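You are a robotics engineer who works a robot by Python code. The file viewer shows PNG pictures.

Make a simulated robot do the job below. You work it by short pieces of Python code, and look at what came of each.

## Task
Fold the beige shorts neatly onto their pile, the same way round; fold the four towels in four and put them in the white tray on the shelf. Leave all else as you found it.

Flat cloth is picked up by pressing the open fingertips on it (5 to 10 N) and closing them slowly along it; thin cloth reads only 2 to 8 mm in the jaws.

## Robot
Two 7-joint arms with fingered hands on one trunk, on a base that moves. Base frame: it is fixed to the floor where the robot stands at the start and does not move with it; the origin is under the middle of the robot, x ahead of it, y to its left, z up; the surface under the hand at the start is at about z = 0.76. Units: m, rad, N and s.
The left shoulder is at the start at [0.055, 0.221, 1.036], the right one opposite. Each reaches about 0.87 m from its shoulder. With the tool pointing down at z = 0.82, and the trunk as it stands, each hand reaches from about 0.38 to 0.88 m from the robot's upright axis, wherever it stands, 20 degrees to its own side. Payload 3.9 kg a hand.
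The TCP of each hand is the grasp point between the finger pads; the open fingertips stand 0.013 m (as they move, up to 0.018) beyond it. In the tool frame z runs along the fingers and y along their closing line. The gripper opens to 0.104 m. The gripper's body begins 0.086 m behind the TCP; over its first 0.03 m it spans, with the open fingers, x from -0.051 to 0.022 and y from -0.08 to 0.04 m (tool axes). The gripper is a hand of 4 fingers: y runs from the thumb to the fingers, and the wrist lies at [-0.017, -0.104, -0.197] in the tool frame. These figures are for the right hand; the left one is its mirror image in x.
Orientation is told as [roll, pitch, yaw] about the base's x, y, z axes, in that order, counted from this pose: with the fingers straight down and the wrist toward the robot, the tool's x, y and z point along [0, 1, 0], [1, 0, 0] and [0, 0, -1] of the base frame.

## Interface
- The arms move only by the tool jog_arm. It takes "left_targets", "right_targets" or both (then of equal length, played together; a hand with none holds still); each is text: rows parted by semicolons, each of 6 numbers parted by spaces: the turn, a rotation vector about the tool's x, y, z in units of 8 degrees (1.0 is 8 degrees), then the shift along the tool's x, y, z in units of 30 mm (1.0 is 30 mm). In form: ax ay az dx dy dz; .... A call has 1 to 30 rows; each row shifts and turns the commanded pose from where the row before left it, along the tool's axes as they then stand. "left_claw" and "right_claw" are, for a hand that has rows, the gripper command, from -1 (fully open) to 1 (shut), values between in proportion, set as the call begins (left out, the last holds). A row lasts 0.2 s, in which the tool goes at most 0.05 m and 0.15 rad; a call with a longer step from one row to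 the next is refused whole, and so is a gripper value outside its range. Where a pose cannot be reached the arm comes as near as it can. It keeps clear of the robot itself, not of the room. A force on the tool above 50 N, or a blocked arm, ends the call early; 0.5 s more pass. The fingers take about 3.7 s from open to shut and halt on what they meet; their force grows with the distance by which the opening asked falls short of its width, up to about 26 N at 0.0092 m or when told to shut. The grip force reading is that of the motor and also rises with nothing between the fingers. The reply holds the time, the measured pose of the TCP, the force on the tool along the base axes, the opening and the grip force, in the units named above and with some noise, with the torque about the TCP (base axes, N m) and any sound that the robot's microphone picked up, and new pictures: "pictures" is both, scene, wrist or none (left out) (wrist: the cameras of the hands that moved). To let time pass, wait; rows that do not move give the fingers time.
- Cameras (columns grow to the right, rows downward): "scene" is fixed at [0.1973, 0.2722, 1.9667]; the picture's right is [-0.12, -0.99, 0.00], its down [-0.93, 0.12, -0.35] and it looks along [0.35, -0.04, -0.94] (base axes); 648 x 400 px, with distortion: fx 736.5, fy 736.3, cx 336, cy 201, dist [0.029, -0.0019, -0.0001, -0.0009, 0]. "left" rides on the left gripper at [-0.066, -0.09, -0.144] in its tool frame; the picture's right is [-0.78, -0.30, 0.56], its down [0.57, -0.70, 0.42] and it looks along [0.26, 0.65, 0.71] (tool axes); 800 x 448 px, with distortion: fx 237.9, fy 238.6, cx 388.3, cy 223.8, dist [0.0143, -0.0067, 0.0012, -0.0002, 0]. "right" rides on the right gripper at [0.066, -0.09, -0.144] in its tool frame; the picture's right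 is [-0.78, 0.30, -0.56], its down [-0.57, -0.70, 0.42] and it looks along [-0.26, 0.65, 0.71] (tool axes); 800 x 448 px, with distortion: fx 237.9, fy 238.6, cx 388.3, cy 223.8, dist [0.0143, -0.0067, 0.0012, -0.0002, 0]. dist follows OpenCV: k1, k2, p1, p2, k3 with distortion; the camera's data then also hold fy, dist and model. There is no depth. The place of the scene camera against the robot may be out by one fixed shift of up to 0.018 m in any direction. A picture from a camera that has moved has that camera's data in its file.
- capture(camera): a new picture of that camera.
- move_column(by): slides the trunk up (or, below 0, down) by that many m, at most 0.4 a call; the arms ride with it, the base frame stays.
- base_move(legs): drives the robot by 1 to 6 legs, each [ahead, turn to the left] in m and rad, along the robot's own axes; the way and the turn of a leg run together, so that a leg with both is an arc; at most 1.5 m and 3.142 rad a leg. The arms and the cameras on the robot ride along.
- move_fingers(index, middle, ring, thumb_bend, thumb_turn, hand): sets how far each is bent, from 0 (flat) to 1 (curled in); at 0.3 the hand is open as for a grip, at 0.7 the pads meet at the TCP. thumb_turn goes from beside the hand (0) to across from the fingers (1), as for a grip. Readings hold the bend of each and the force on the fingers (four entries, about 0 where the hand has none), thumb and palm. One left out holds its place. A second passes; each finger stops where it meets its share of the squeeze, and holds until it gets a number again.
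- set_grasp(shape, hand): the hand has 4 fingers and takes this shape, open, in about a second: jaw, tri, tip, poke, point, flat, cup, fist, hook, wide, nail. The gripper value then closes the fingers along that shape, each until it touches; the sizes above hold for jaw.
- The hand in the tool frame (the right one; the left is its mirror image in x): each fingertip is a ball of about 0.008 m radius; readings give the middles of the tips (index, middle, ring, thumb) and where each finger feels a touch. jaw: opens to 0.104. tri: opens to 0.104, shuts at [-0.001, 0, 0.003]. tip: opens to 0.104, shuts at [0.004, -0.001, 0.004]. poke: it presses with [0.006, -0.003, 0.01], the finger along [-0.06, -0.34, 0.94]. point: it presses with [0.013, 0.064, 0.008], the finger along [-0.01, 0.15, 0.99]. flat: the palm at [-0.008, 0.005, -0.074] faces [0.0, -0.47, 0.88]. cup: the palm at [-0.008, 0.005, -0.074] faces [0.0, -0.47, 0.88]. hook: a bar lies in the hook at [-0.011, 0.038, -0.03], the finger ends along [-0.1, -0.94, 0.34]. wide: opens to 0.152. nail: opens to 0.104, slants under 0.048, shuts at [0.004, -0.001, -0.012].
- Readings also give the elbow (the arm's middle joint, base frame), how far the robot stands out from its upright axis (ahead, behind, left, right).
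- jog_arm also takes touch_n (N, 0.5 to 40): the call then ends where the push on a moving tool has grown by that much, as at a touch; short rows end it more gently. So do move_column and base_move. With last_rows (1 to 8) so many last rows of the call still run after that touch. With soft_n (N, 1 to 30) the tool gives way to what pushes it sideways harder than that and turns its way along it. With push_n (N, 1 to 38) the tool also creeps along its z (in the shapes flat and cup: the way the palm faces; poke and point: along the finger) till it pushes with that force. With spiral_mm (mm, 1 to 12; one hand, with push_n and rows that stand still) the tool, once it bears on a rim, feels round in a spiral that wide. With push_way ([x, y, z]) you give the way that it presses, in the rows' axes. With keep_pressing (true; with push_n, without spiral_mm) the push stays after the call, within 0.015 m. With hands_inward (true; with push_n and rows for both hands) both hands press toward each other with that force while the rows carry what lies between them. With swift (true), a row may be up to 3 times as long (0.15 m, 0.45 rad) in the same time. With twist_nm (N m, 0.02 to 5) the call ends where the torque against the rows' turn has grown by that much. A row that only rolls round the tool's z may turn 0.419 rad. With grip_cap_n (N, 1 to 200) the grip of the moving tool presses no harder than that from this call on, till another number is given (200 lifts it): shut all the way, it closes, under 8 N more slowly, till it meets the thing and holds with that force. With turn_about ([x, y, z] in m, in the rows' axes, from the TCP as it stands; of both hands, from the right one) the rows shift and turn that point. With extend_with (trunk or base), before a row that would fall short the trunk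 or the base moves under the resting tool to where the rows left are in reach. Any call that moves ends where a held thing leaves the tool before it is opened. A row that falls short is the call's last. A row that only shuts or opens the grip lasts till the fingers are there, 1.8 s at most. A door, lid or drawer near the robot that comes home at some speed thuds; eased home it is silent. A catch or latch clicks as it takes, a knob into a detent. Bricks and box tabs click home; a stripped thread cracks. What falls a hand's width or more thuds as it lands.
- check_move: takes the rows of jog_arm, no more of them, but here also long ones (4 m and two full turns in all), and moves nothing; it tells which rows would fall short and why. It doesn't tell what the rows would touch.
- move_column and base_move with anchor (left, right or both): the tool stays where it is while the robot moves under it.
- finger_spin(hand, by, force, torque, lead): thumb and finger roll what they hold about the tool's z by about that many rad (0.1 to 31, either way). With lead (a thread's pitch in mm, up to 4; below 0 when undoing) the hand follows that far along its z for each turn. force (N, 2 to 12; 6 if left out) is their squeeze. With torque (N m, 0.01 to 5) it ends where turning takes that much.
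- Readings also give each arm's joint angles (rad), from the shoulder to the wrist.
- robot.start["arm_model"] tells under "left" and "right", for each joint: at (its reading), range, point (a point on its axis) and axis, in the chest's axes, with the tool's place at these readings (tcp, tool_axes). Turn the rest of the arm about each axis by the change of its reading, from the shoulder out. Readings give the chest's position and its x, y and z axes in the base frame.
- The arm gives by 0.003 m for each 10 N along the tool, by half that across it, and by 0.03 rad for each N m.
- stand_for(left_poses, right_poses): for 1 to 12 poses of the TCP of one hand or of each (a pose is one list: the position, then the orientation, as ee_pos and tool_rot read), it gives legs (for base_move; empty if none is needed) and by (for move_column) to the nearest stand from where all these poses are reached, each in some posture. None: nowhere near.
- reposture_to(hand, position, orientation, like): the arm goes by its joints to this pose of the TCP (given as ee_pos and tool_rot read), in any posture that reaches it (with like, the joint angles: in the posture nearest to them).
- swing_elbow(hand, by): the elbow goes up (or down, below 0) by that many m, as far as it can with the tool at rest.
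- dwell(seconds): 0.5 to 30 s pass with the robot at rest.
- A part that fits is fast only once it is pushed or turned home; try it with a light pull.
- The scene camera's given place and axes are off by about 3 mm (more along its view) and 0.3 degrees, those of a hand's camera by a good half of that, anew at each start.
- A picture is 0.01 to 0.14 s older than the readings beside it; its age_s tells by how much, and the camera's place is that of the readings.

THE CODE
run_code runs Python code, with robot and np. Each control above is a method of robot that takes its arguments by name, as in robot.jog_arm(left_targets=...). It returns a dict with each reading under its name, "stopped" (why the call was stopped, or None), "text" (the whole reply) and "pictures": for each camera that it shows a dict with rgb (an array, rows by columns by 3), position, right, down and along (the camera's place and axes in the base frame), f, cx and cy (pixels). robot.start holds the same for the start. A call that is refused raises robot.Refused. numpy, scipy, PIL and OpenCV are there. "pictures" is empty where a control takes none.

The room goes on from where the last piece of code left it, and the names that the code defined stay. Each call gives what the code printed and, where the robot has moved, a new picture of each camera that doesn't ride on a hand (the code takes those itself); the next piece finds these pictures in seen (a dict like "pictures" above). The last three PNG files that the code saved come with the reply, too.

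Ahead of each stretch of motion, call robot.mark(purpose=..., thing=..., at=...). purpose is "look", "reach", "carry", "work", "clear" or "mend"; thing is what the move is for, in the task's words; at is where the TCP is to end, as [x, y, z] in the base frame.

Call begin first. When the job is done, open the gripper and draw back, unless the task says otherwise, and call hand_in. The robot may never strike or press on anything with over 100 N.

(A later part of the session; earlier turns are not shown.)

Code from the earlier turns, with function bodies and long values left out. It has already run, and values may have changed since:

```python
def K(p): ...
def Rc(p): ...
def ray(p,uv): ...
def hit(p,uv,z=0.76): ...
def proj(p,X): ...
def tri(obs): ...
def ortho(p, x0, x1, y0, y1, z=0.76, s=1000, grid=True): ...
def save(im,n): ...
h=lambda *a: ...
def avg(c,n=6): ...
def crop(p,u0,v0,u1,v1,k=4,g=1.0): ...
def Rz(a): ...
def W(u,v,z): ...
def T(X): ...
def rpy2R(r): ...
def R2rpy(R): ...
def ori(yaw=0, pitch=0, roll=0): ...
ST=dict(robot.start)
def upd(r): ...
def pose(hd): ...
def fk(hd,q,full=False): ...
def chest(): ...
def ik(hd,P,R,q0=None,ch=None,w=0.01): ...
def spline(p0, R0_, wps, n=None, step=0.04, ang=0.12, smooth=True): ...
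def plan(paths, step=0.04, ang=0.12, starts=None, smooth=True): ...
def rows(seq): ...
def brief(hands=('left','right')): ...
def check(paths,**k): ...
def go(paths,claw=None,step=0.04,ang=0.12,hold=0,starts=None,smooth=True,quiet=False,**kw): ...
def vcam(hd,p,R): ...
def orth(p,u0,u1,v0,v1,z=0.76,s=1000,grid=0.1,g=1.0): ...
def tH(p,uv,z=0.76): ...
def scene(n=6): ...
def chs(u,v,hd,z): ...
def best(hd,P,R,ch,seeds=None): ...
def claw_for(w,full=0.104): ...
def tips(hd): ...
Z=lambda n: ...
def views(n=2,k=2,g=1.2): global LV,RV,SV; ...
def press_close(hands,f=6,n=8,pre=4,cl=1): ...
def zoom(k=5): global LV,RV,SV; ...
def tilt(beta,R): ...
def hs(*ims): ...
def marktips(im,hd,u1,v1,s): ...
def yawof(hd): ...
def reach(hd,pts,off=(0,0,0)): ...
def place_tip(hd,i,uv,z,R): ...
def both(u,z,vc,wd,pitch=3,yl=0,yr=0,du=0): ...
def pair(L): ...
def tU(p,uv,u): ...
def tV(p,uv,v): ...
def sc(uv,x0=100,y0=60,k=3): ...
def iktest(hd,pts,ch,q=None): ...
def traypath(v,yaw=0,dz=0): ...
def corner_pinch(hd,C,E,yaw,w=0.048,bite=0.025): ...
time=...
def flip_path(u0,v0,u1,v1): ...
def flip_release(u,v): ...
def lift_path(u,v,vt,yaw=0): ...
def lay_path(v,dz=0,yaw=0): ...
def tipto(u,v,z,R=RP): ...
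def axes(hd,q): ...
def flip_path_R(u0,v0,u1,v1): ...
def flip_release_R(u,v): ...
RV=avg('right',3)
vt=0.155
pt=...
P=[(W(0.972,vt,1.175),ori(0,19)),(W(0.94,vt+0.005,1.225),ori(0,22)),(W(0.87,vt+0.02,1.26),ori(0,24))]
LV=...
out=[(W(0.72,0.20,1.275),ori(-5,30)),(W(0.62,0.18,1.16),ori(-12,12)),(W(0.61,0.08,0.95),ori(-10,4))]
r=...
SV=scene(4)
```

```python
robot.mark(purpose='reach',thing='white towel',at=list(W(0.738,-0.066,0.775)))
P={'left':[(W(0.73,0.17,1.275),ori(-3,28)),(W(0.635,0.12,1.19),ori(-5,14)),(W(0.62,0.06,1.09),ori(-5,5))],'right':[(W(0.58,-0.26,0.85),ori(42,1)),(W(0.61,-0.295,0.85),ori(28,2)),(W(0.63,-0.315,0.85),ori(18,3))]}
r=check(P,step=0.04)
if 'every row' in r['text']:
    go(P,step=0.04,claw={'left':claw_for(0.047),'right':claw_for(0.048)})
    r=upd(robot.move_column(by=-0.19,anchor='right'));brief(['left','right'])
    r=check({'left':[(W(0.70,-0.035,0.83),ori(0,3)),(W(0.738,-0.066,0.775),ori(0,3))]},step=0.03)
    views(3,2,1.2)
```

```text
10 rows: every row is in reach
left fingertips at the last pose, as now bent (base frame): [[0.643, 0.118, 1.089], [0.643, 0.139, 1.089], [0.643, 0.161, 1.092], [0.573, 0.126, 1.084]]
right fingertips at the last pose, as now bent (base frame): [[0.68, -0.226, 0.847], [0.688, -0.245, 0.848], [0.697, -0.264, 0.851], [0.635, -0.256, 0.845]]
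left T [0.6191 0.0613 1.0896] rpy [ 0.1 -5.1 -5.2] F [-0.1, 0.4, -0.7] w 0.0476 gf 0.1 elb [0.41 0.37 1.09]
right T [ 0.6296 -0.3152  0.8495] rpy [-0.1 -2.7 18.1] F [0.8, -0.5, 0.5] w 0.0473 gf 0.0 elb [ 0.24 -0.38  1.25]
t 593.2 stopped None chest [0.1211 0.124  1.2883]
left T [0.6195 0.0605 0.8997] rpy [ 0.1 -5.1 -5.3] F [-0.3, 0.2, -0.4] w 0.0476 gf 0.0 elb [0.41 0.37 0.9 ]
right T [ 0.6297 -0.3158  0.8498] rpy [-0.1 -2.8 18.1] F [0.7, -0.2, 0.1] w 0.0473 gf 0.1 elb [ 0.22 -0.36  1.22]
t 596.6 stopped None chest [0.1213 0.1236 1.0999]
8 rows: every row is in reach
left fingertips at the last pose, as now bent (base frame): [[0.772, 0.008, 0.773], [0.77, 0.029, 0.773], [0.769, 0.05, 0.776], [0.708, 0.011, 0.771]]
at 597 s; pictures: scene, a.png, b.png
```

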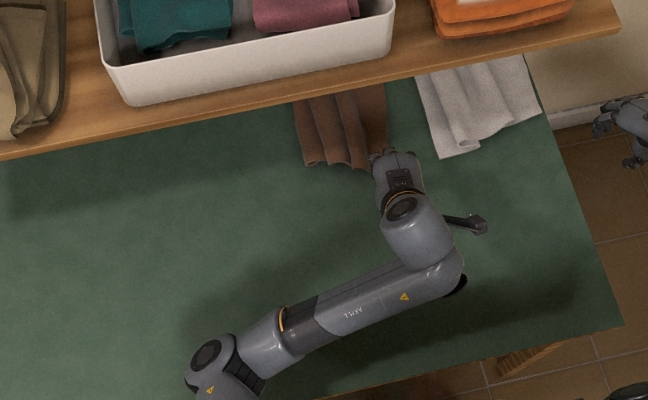

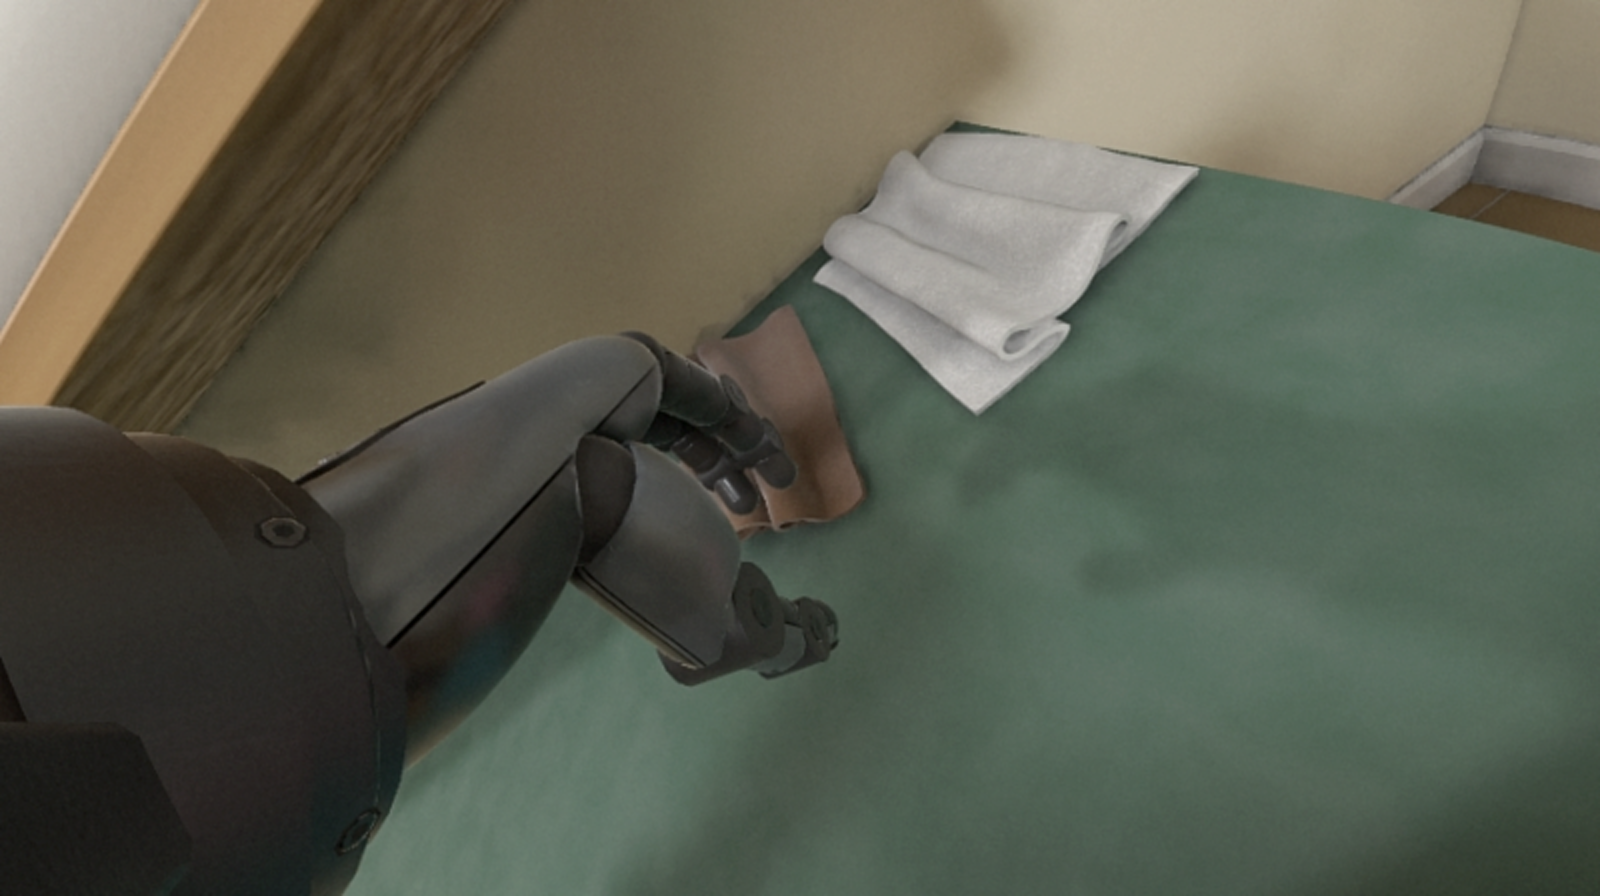

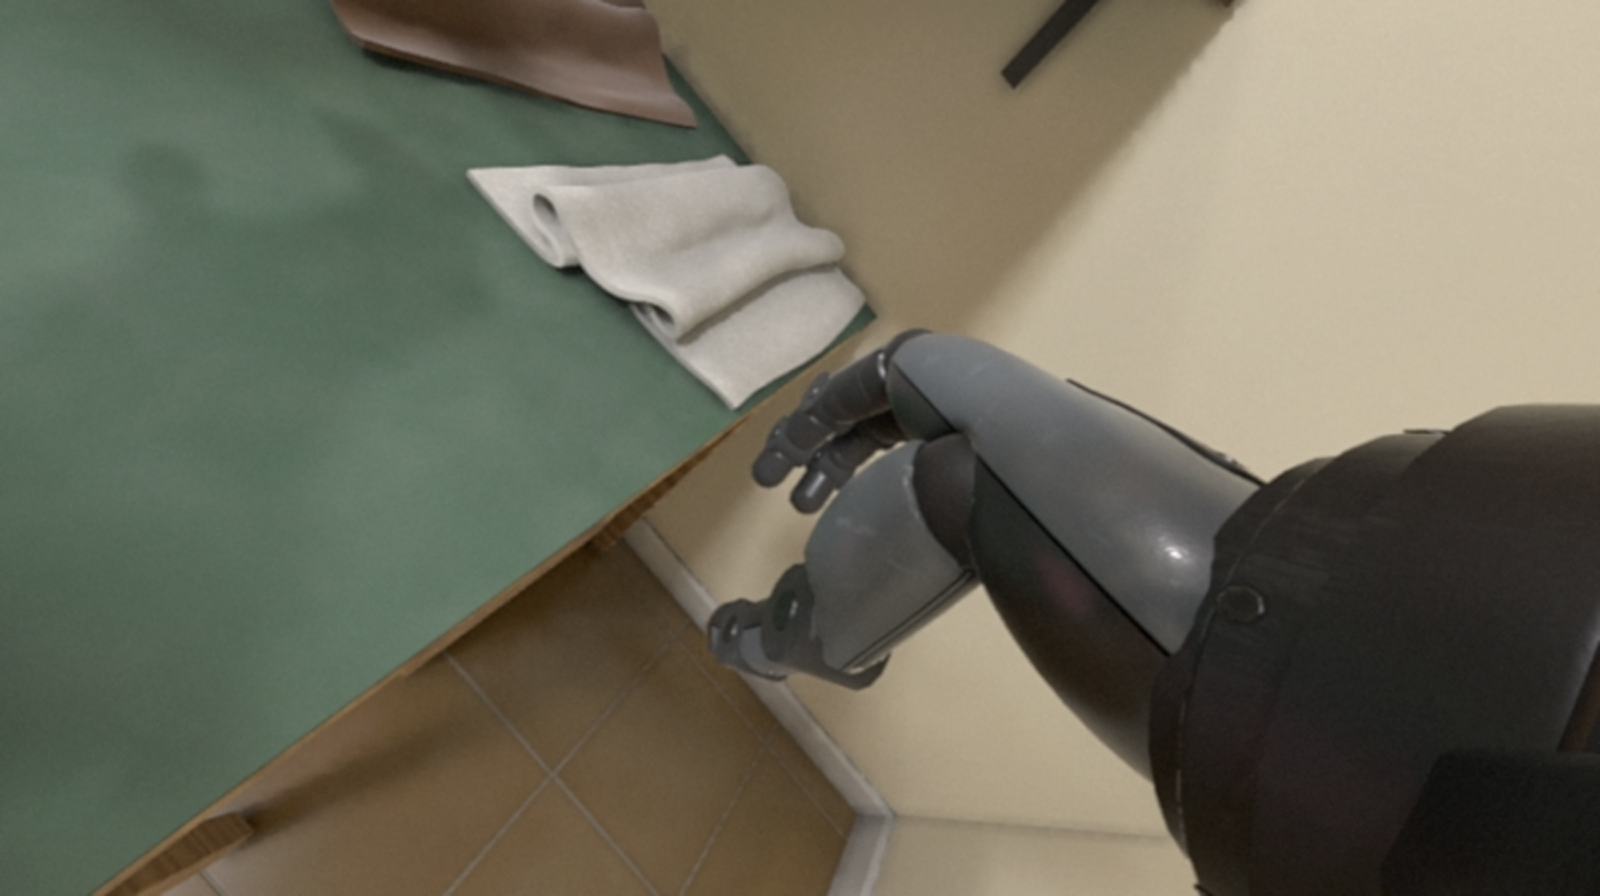

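```python
C=tH(LV,h(977,411),0.763);E=tH(LV,h(1045,352),0.763);print(C.round(3),E.round(3),tH(LV,h(1000,352),0.783).round(3),tH(LV,h(930,310),0.78).round(3))
uv=corner_pinch('left',C,E,5,w=0.047,bite=0.021);print(uv)
P={'left':[(W(0.69,-0.02,0.83),ori(2,3)),(W(uv[0]-0.003,uv[1]+0.012,0.79),ori(5,3)),(W(uv[0],uv[1],0.778),ori(5,3))]}
r=check(P,step=0.028)
if 'every row' in r['text']:
    go(P,step=0.028)
    LV=avg('left',2);save(crop(LV,300,130,560,380,4,1.1),'a.png');print(tips('left').round(3))
```

```text
[ 0.715 -0.047  0.763] [ 0.719 -0.103  0.763] [ 0.725 -0.08   0.783] [ 0.803 -0.077  0.78 ]
[ 0.74   -0.0663]
8 rows: every row is in reach
left fingertips at the last pose, as now bent (base frame): [[0.775, 0.01, 0.776], [0.771, 0.031, 0.776], [0.768, 0.052, 0.779], [0.71, 0.008, 0.773]]
left T [ 0.7404 -0.0657  0.7785] rpy [ 0.2 -3.   4.9] F [-0.1, 0.4, -0.6] w 0.0476 gf 0.0 elb [0.45 0.24 1.  ]
t 598.7 stopped None chest [0.1214 0.1231 1.0989]
[[ 0.772 -0.073  0.776]
 [ 0.771 -0.052  0.776]
 [ 0.77  -0.031  0.78 ]
 [ 0.708 -0.069  0.774]]
at 599 s; pictures: scene, a.png
```

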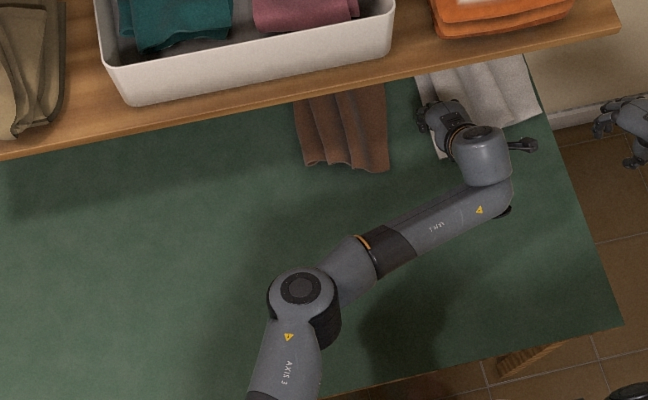

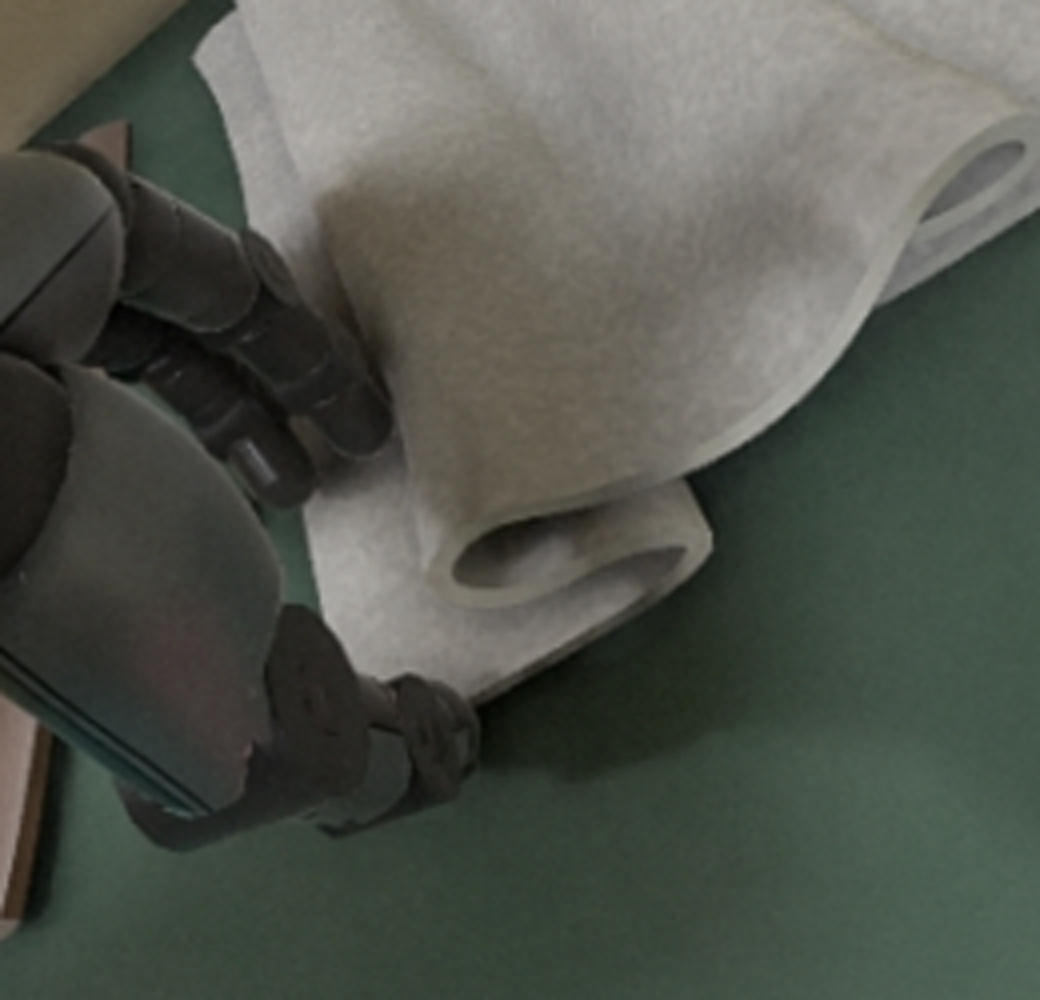

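```python
press_close(['left'],f=6,n=6,pre=4)
robot.mark(purpose='work',thing='white towel',at=list(W(0.64,0.075,0.825)))
go({'left':[(W(0.735,-0.055,0.795),ori(4,3)),(W(0.70,0.0,0.82),ori(4,3)),(W(0.64,0.075,0.825),ori(5,3))]},step=0.022)
views(3,2,1.1)
```

```text
left T [ 0.7404 -0.0658  0.7723] rpy [ 0.  -3.1  4.8] F [-0.5, 1.1, 7.2] w 0.0476 gf 0.1 elb [0.45 0.24 0.99]
t 599.6 stopped None chest [0.1203 0.1239 1.0992]
left T [ 0.741  -0.0663  0.773 ] rpy [-0.2 -3.5  4.8] F [2.2, -0.6, 6.3] w 0.0 gf 26.8 elb [0.45 0.24 0.99]
t 603.8 stopped None chest [0.1207 0.1237 1.099 ]
left [[0.751, -0.073, 0.768], [0.75, -0.055, 0.769], [0.741, -0.037, 0.773], [0.735, -0.067, 0.77]]
left T [0.6393 0.0754 0.8223] rpy [ 0.2 -2.4  5.2] F [0.5, -0.3, -0.7] w 0.0 gf 26.5 elb [0.45 0.42 0.97]
t 606.2 stopped None chest [0.1218 0.1236 1.0984]
at 606 s; pictures: scene, a.png, b.png
```

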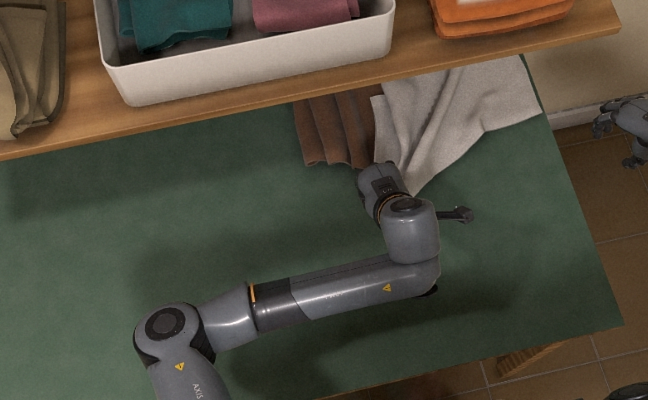

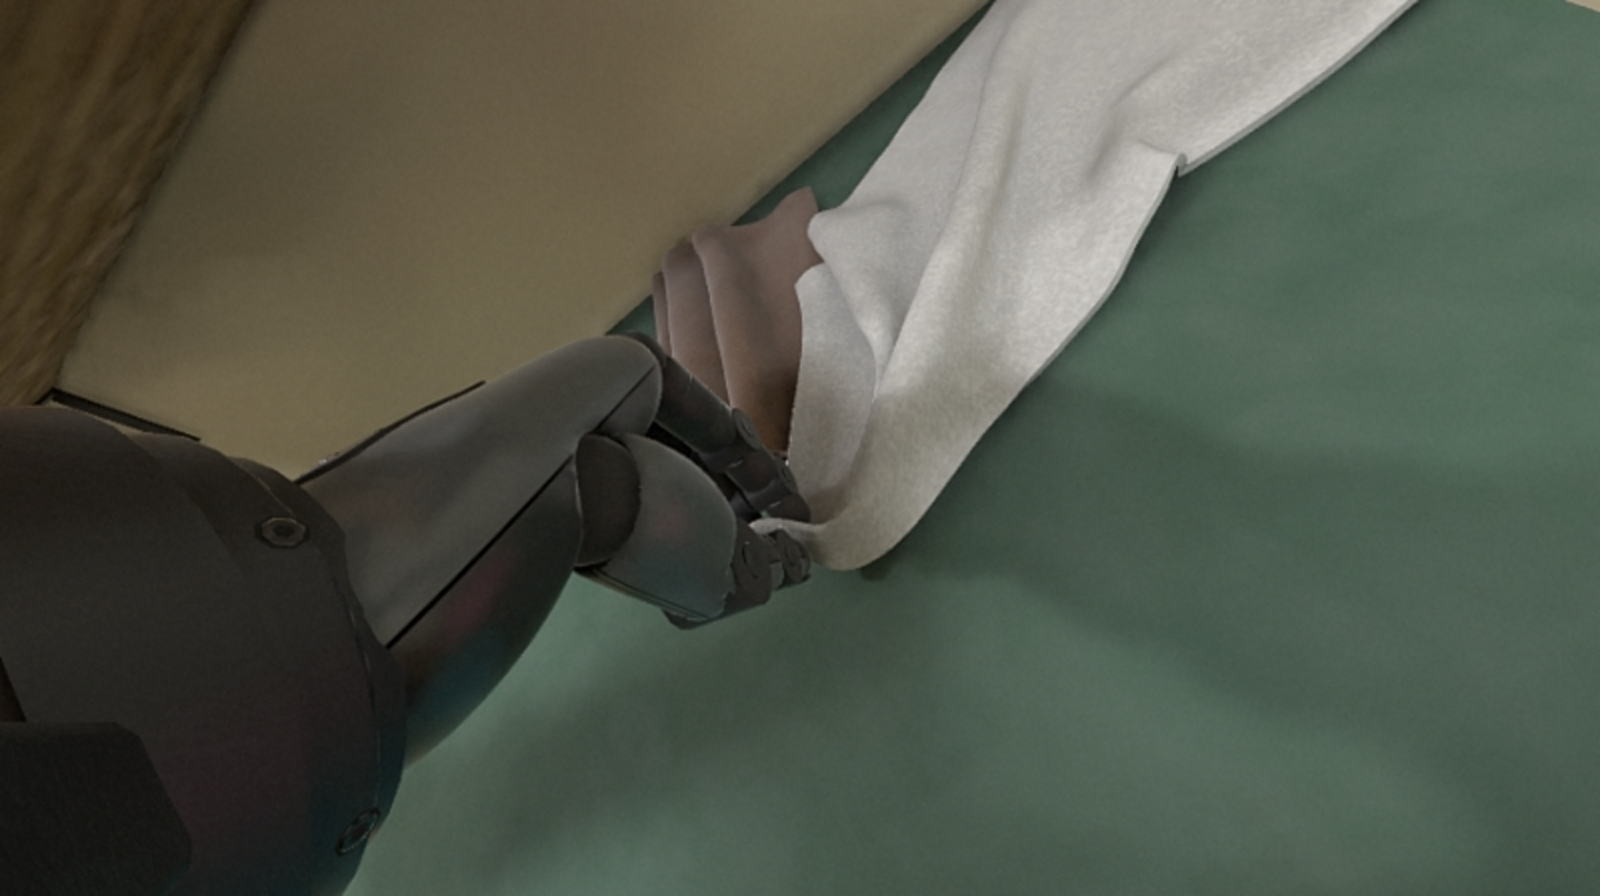

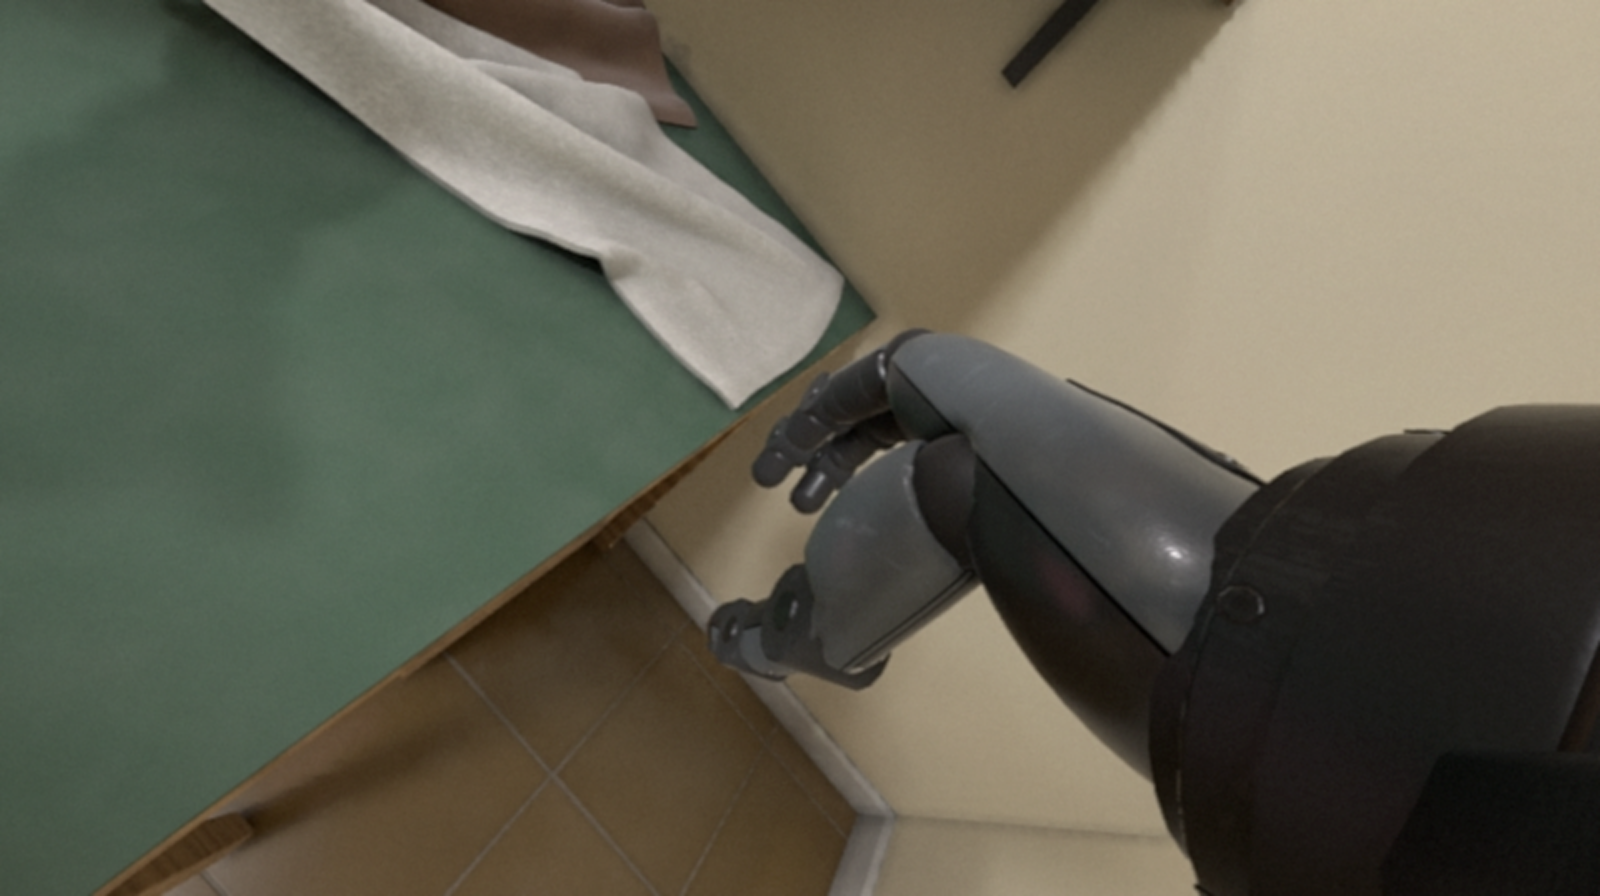

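```python
C=tH(RV,h(734,408),0.763);E=tH(RV,h(665,350),0.763);print(C.round(3),E.round(3))
uv=corner_pinch('right',C,E,8,w=0.048,bite=0.025);print(uv)
robot.mark(purpose='reach',thing='white towel',at=list(W(uv[0],uv[1],0.775)))
P={'right':[(W(0.72,-0.265,0.825),ori(12,4)),(W(uv[0]-0.004,uv[1]-0.002,0.797),ori(8,3)),(W(uv[0],uv[1],0.778),ori(8,3))]}
r=check(P,step=0.028)
if 'every row' in r['text']:
    go(P,step=0.028)
    RV=avg('right',2);save(crop(RV,240,130,500,380,4,1.1),'a.png');print(tips('right').round(3))
```

```text
[ 0.753 -0.257  0.763] [ 0.74  -0.199  0.763]
[ 0.772  -0.2289]
7 rows: every row is in reach
right fingertips at the last pose, as now bent (base frame): [[0.82, -0.126, 0.776], [0.826, -0.146, 0.777], [0.83, -0.167, 0.78], [0.76, -0.152, 0.774]]
right T [ 0.7715 -0.2277  0.7775] rpy [ 0.3 -3.   8.2] F [1.1, -0.4, 0.2] w 0.0473 gf 0.1 elb [ 0.32 -0.35  1.02]
t 608.2 stopped None chest [0.1217 0.1237 1.0984]
[[ 0.801 -0.213  0.776]
 [ 0.805 -0.233  0.776]
 [ 0.807 -0.255  0.779]
 [ 0.738 -0.232  0.773]]
at 608 s; pictures: scene, a.png
```

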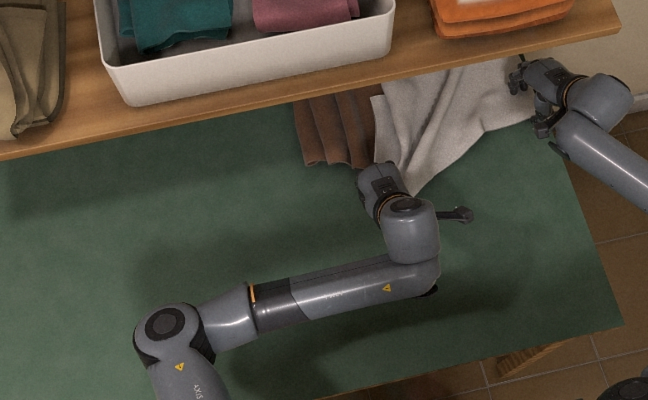

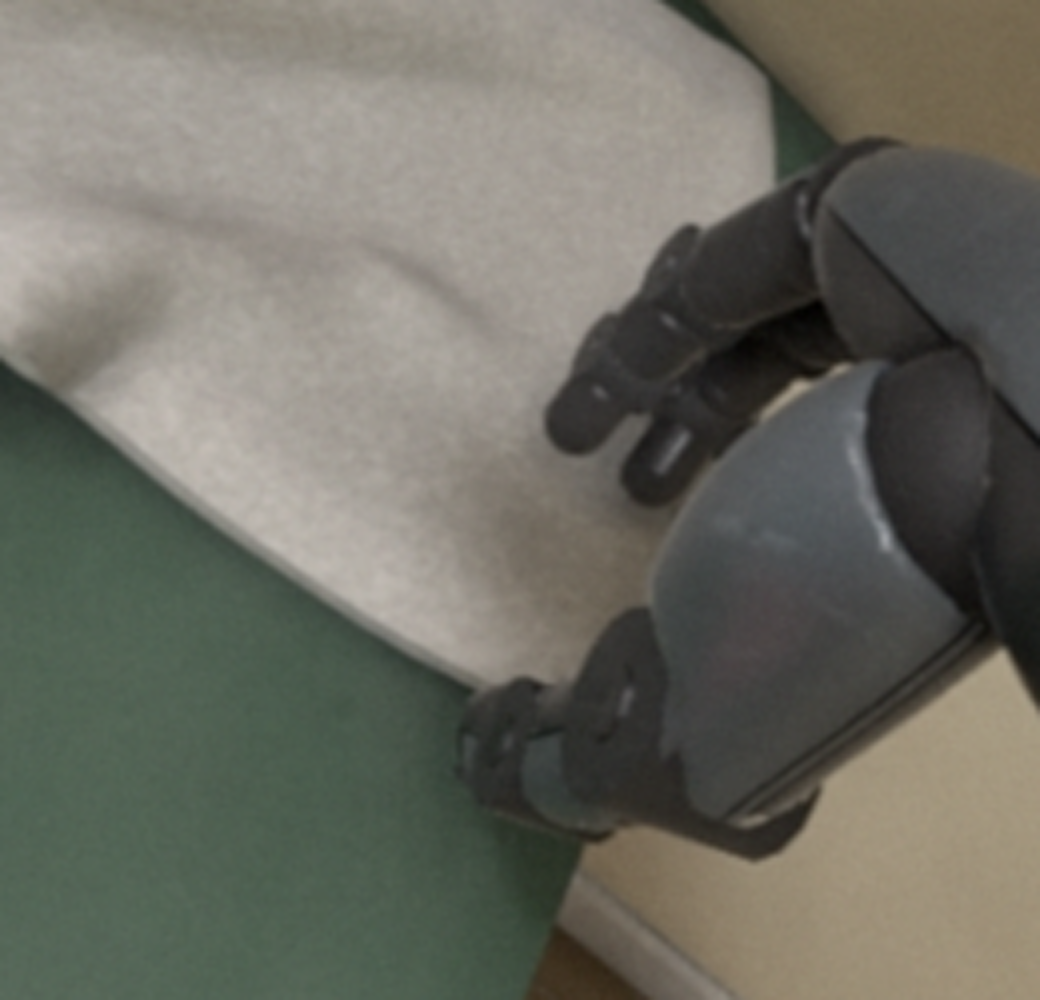

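```python
press_close(['right'],f=6,n=6,pre=4)
robot.mark(purpose='carry',thing='white towel',at=list(W(0.56,-0.20,1.05)))
P={'right':[(W(0.755,-0.228,0.797),ori(7,3)),(W(0.66,-0.23,0.825),ori(4,2)),(W(0.565,-0.215,0.86),ori(0,-4))],
   'left':[(W(0.635,0.085,0.825),ori(4,3)),(W(0.595,0.12,0.84),ori(2,1)),(W(0.565,0.15,0.86),ori(0,-4))]}
r=check(P,step=0.028)
if 'every row' in r['text']:
    go(P,step=0.028)
    views(2,2,1.1);save(crop(SV,220,20,620,320,3,1.1),'c.png')
```

```text
right T [ 0.7722 -0.2285  0.7713] rpy [ 0.2 -3.2  7.7] F [0.6, -0.7, 5.0] w 0.0478 gf 0.0 elb [ 0.32 -0.35  1.02]
t 609.4 stopped None chest [0.1208 0.1242 1.0987]
right T [ 0.7737 -0.2274  0.7723] rpy [ 0.1 -3.6  7.8] F [2.5, 0.4, 7.6] w 0.0 gf 26.4 elb [ 0.32 -0.35  1.02]
t 613.2 stopped None chest [0.1207 0.1244 1.0986]
right [[0.774, -0.221, 0.769], [0.778, -0.238, 0.767], [0.777, -0.256, 0.772], [0.76, -0.229, 0.769]]
9 rows: every row is in reach
left fingertips at the last pose, as now bent (base frame): [[0.556, 0.203, 0.854], [0.554, 0.221, 0.855], [0.544, 0.24, 0.859], [0.539, 0.209, 0.858]]
right fingertips at the last pose, as now bent (base frame): [[0.584, -0.146, 0.853], [0.587, -0.164, 0.852], [0.587, -0.182, 0.857], [0.57, -0.155, 0.856]]
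right T [ 0.5642 -0.2158  0.8576] rpy [-0.1  4.4 -0.1] F [0.5, -0.3, -0.1] w 0.0 gf 26.7 elb [ 0.21 -0.33  1.28]
left T [0.5655 0.1501 0.8588] rpy [-0.1  3.9 -0.1] F [0.3, 0.1, -0.6] w 0.0 gf 26.4 elb [0.41 0.5  0.98]
t 615.5 stopped None chest [0.1211 0.1243 1.0988]
at 616 s; pictures: scene, a.png, b.png, c.png
```

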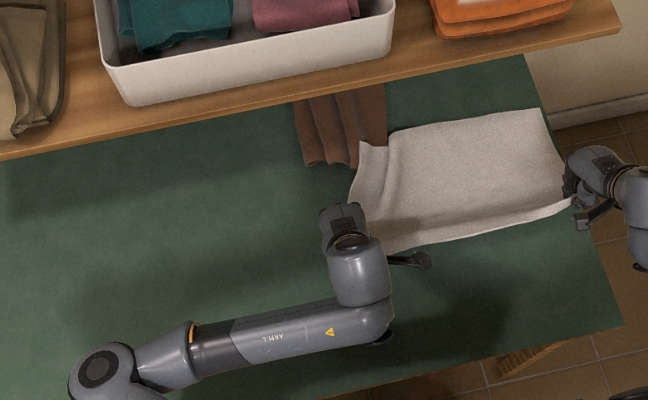

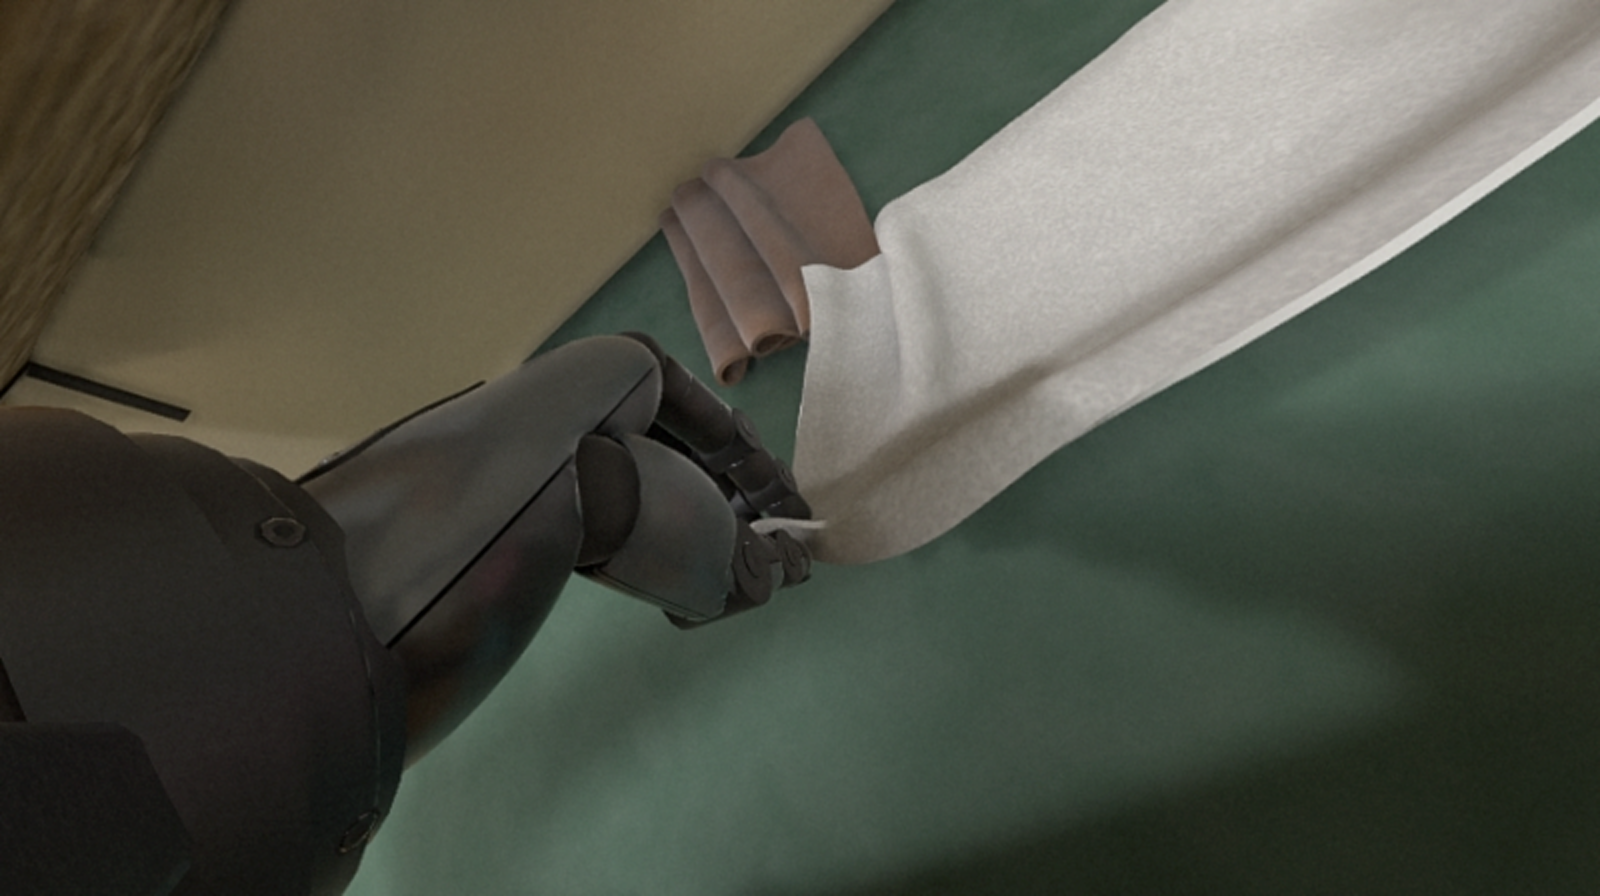

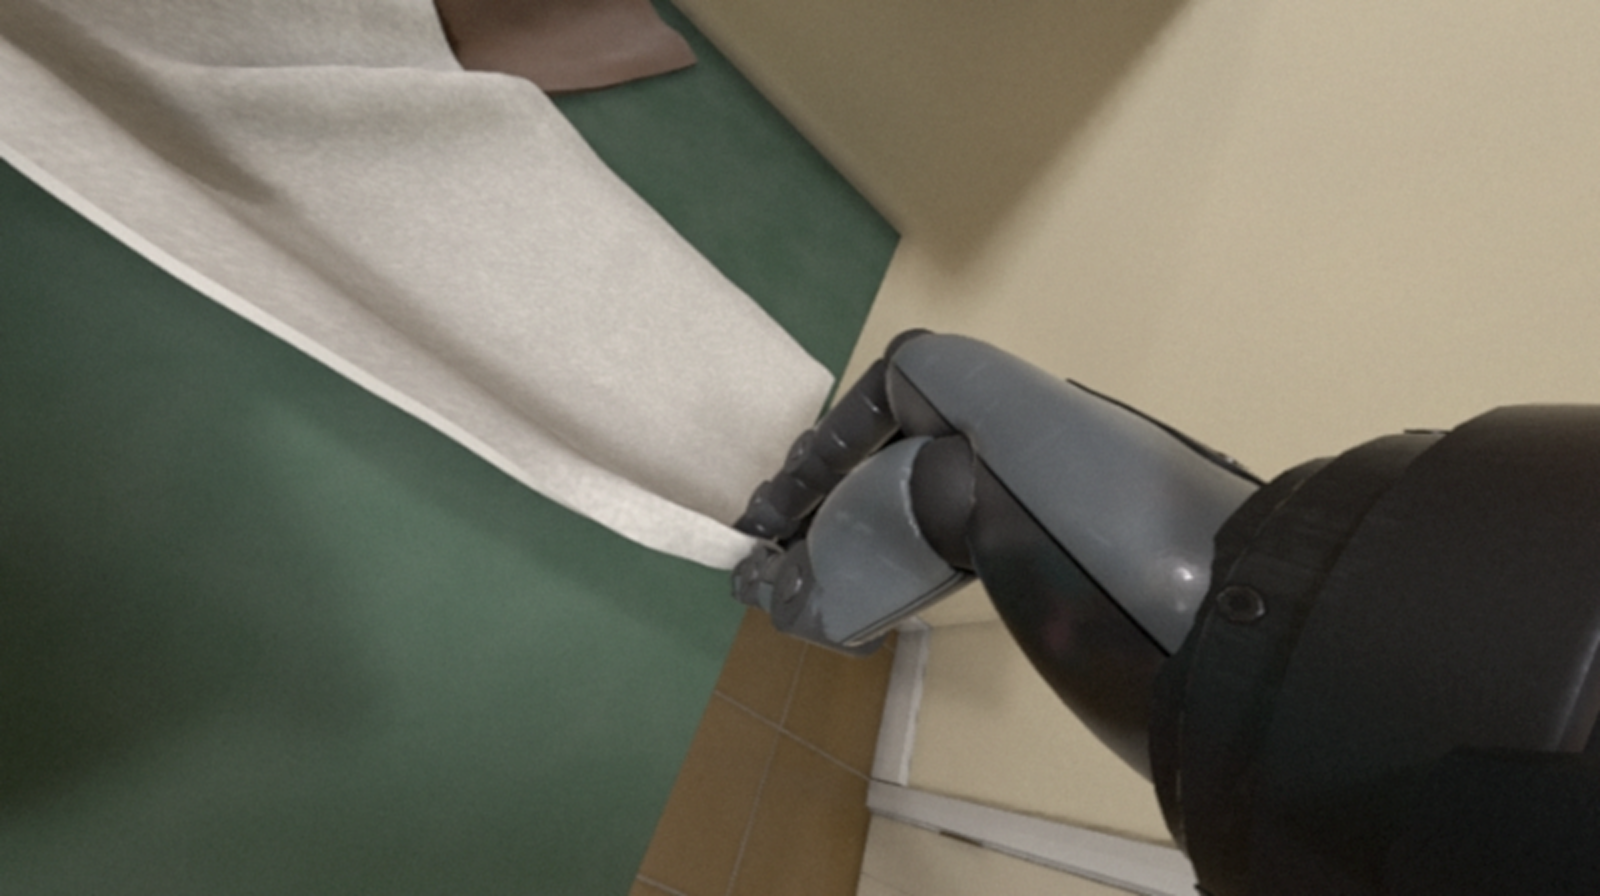

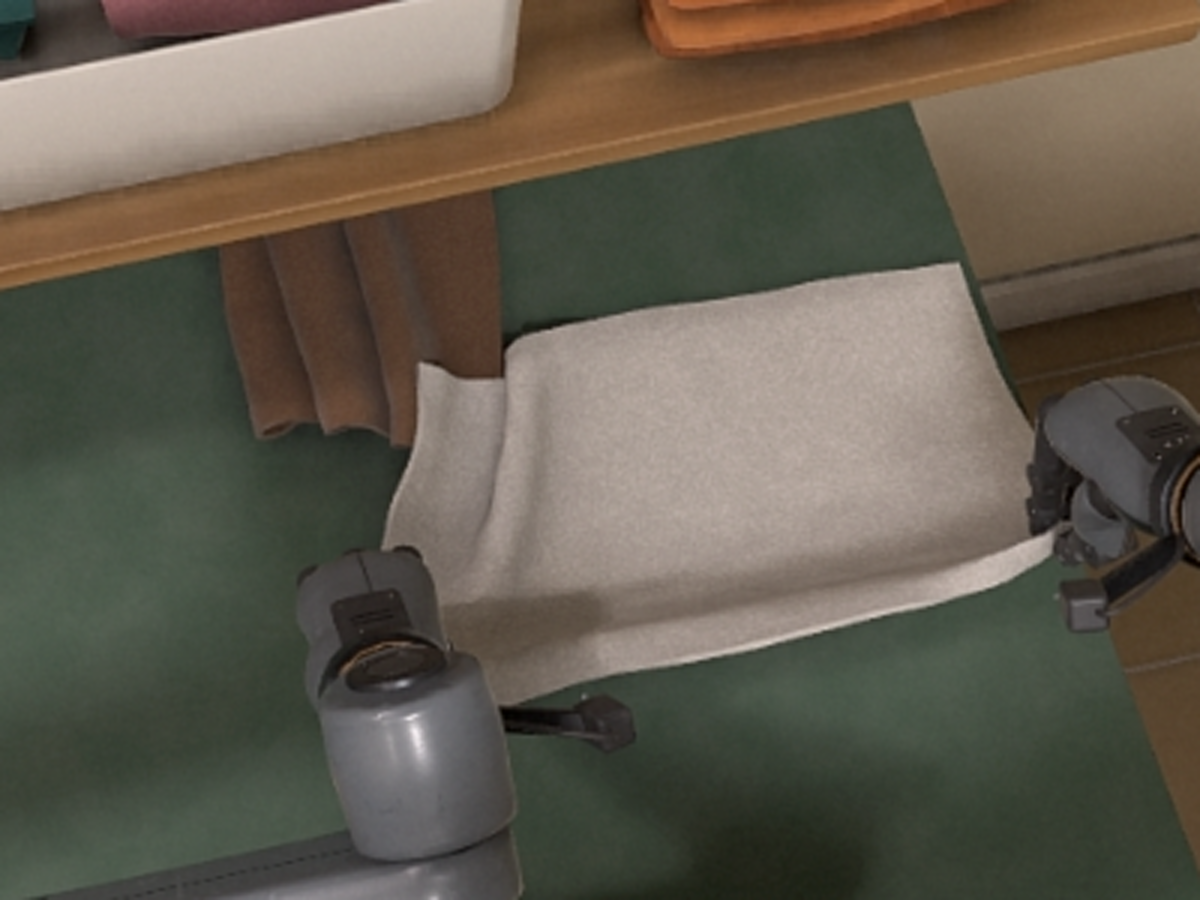

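```python
r=upd(robot.move_column(by=0.19));brief(['left','right'])
robot.mark(purpose='carry',thing='white towel',at=list(W(0.54,0.0,1.04)))
P=pair([both(0.555,1.048,0.08,0.368,-6),both(0.537,1.04,0.18,0.368,-10)])
r=check(P,step=0.025)
print(ST['right_joint angles'],ST['left_joint angles'])
```

```text
left T [0.5657 0.1496 1.0482] rpy [-0.   3.9 -0. ] F [0.0, 0.0, -0.8] w 0.0 gf 26.0 elb [0.41 0.5  1.18]
right T [ 0.565  -0.2165  1.0463] rpy [-0.1  4.6 -0.1] F [0.5, 0.7, -0.6] w 0.0 gf 26.2 elb [ 0.22 -0.33  1.47]
t 618.7 stopped None chest [0.1215 0.1234 1.2889]
9 rows: right hand would fall short: row 4, 5, 6, 7, 8, 9 (row 4: joint 2, 4 at its end (1 is at the shoulder); short by 0.017 m and 0.0 rad; another posture of the arm reaches the last pose; with extend_with the robot looks for a place from which the rows are in reach)
left fingertips at the last pose, as now bent (base frame): [[0.504, 0.413, 1.034], [0.501, 0.431, 1.035], [0.493, 0.45, 1.04], [0.487, 0.419, 1.04]]
right fingertips at the last pose, as now bent (base frame): [[0.532, 0.062, 1.037], [0.534, 0.044, 1.036], [0.536, 0.026, 1.041], [0.519, 0.052, 1.041]]
[0.106, 2.29, -0.644, 2.471, 0.841, -0.391, 1.388] [0.887, 0.782, -1.134, 2.367, 0.562, -1.735, 1.529]
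at 619 s; pictures: scene
```

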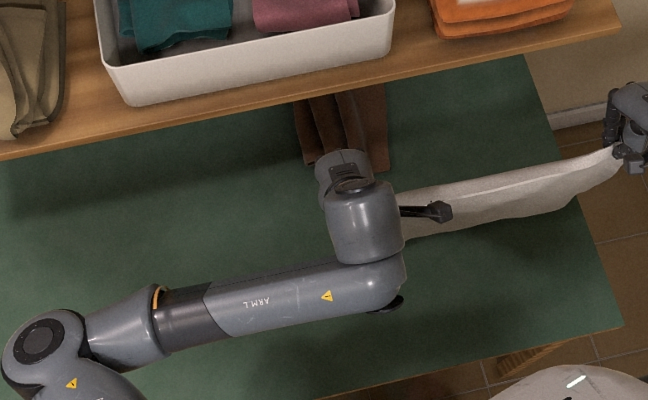

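```python
for um,pm in ((0.58,-8),(0.60,-8),(0.62,-6)):
    P=pair([both(um,1.048,0.03,0.368,pm),both(um-0.005,1.045,0.12,0.368,pm),both(0.54,1.04,0.18,0.368,-10)])
    print(um);r=check(P,step=0.025)
```

```text
0.58
10 rows: every row is in reach
left fingertips at the last pose, as now bent (base frame): [[0.507, 0.413, 1.034], [0.504, 0.432, 1.035], [0.496, 0.45, 1.04], [0.49, 0.419, 1.04]]
right fingertips at the last pose, as now bent (base frame): [[0.537, 0.062, 1.037], [0.538, 0.044, 1.036], [0.539, 0.026, 1.041], [0.522, 0.052, 1.041]]
0.6
10 rows: every row is in reach
left fingertips at the last pose, as now bent (base frame): [[0.507, 0.413, 1.034], [0.504, 0.432, 1.035], [0.495, 0.45, 1.04], [0.49, 0.419, 1.04]]
right fingertips at the last pose, as now bent (base frame): [[0.536, 0.062, 1.036], [0.537, 0.044, 1.036], [0.539, 0.026, 1.041], [0.522, 0.052, 1.041]]
0.62
11 rows: every row is in reach
left fingertips at the last pose, as now bent (base frame): [[0.507, 0.413, 1.034], [0.504, 0.432, 1.035], [0.496, 0.45, 1.04], [0.49, 0.419, 1.04]]
right fingertips at the last pose, as now bent (base frame): [[0.536, 0.062, 1.037], [0.537, 0.044, 1.036], [0.539, 0.026, 1.041], [0.522, 0.052, 1.041]]
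at 622 s; pictures: scene
```

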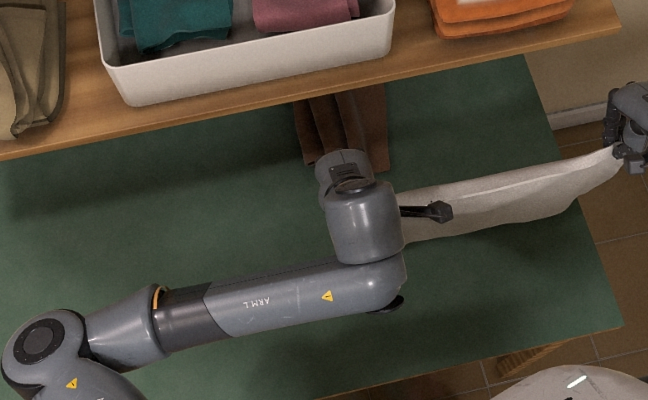

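```python
um=0.585
P=pair([both(um,1.048,0.03,0.368,-8),both(um-0.005,1.045,0.12,0.368,-8),both(0.54,1.04,0.18,0.368,-10)])
go(P,step=0.022,hold=2)
time.sleep(1.5);views(2,2,1.1);save(crop(SV,120,80,600,380,2,1.1),'c.png')
S=[(0.543,1.013,-8),(0.563,0.997,-4),(0.598,0.983,0),(0.644,0.953,6),(0.68,0.908,12),(0.692,0.88,13)]
P=pair([both(u,z,0.18,0.368,p) for u,z,p in S]);r=check(P,step=0.02)
```

```text
left T [0.5398 0.3639 1.0401] rpy [-0.1  9.9 -0.1] F [0.0, 0.2, -0.5] w 0.0 gf 26.2 elb [0.22 0.53 1.06]
right T [ 0.5392 -0.004   1.0401] rpy [-0.  10.2 -0. ] F [0.6, -0.1, 0.1] w 0.0 gf 26.0 elb [ 0.34 -0.29  1.44]
t 626.6 stopped None chest [0.1213 0.1238 1.2887]
12 rows: right hand would fall short: row 4, 5, 6, 7, 8, 9, 10, 11, 12 (row 4: joint 1, 2 at its end (1 is at the shoulder); short by 0.019 m and 0.035 rad; another posture of the arm reaches the last pose; with extend_with the robot looks for a place from which the rows are in reach)
left fingertips at the last pose, as now bent (base frame): [[0.659, 0.43, 0.877], [0.657, 0.448, 0.877], [0.647, 0.466, 0.881], [0.642, 0.436, 0.876]]
right fingertips at the last pose, as now bent (base frame): [[0.689, 0.079, 0.877], [0.692, 0.061, 0.877], [0.692, 0.043, 0.881], [0.675, 0.069, 0.876]]
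at 630 s; pictures: scene, a.png, b.png, c.png
```

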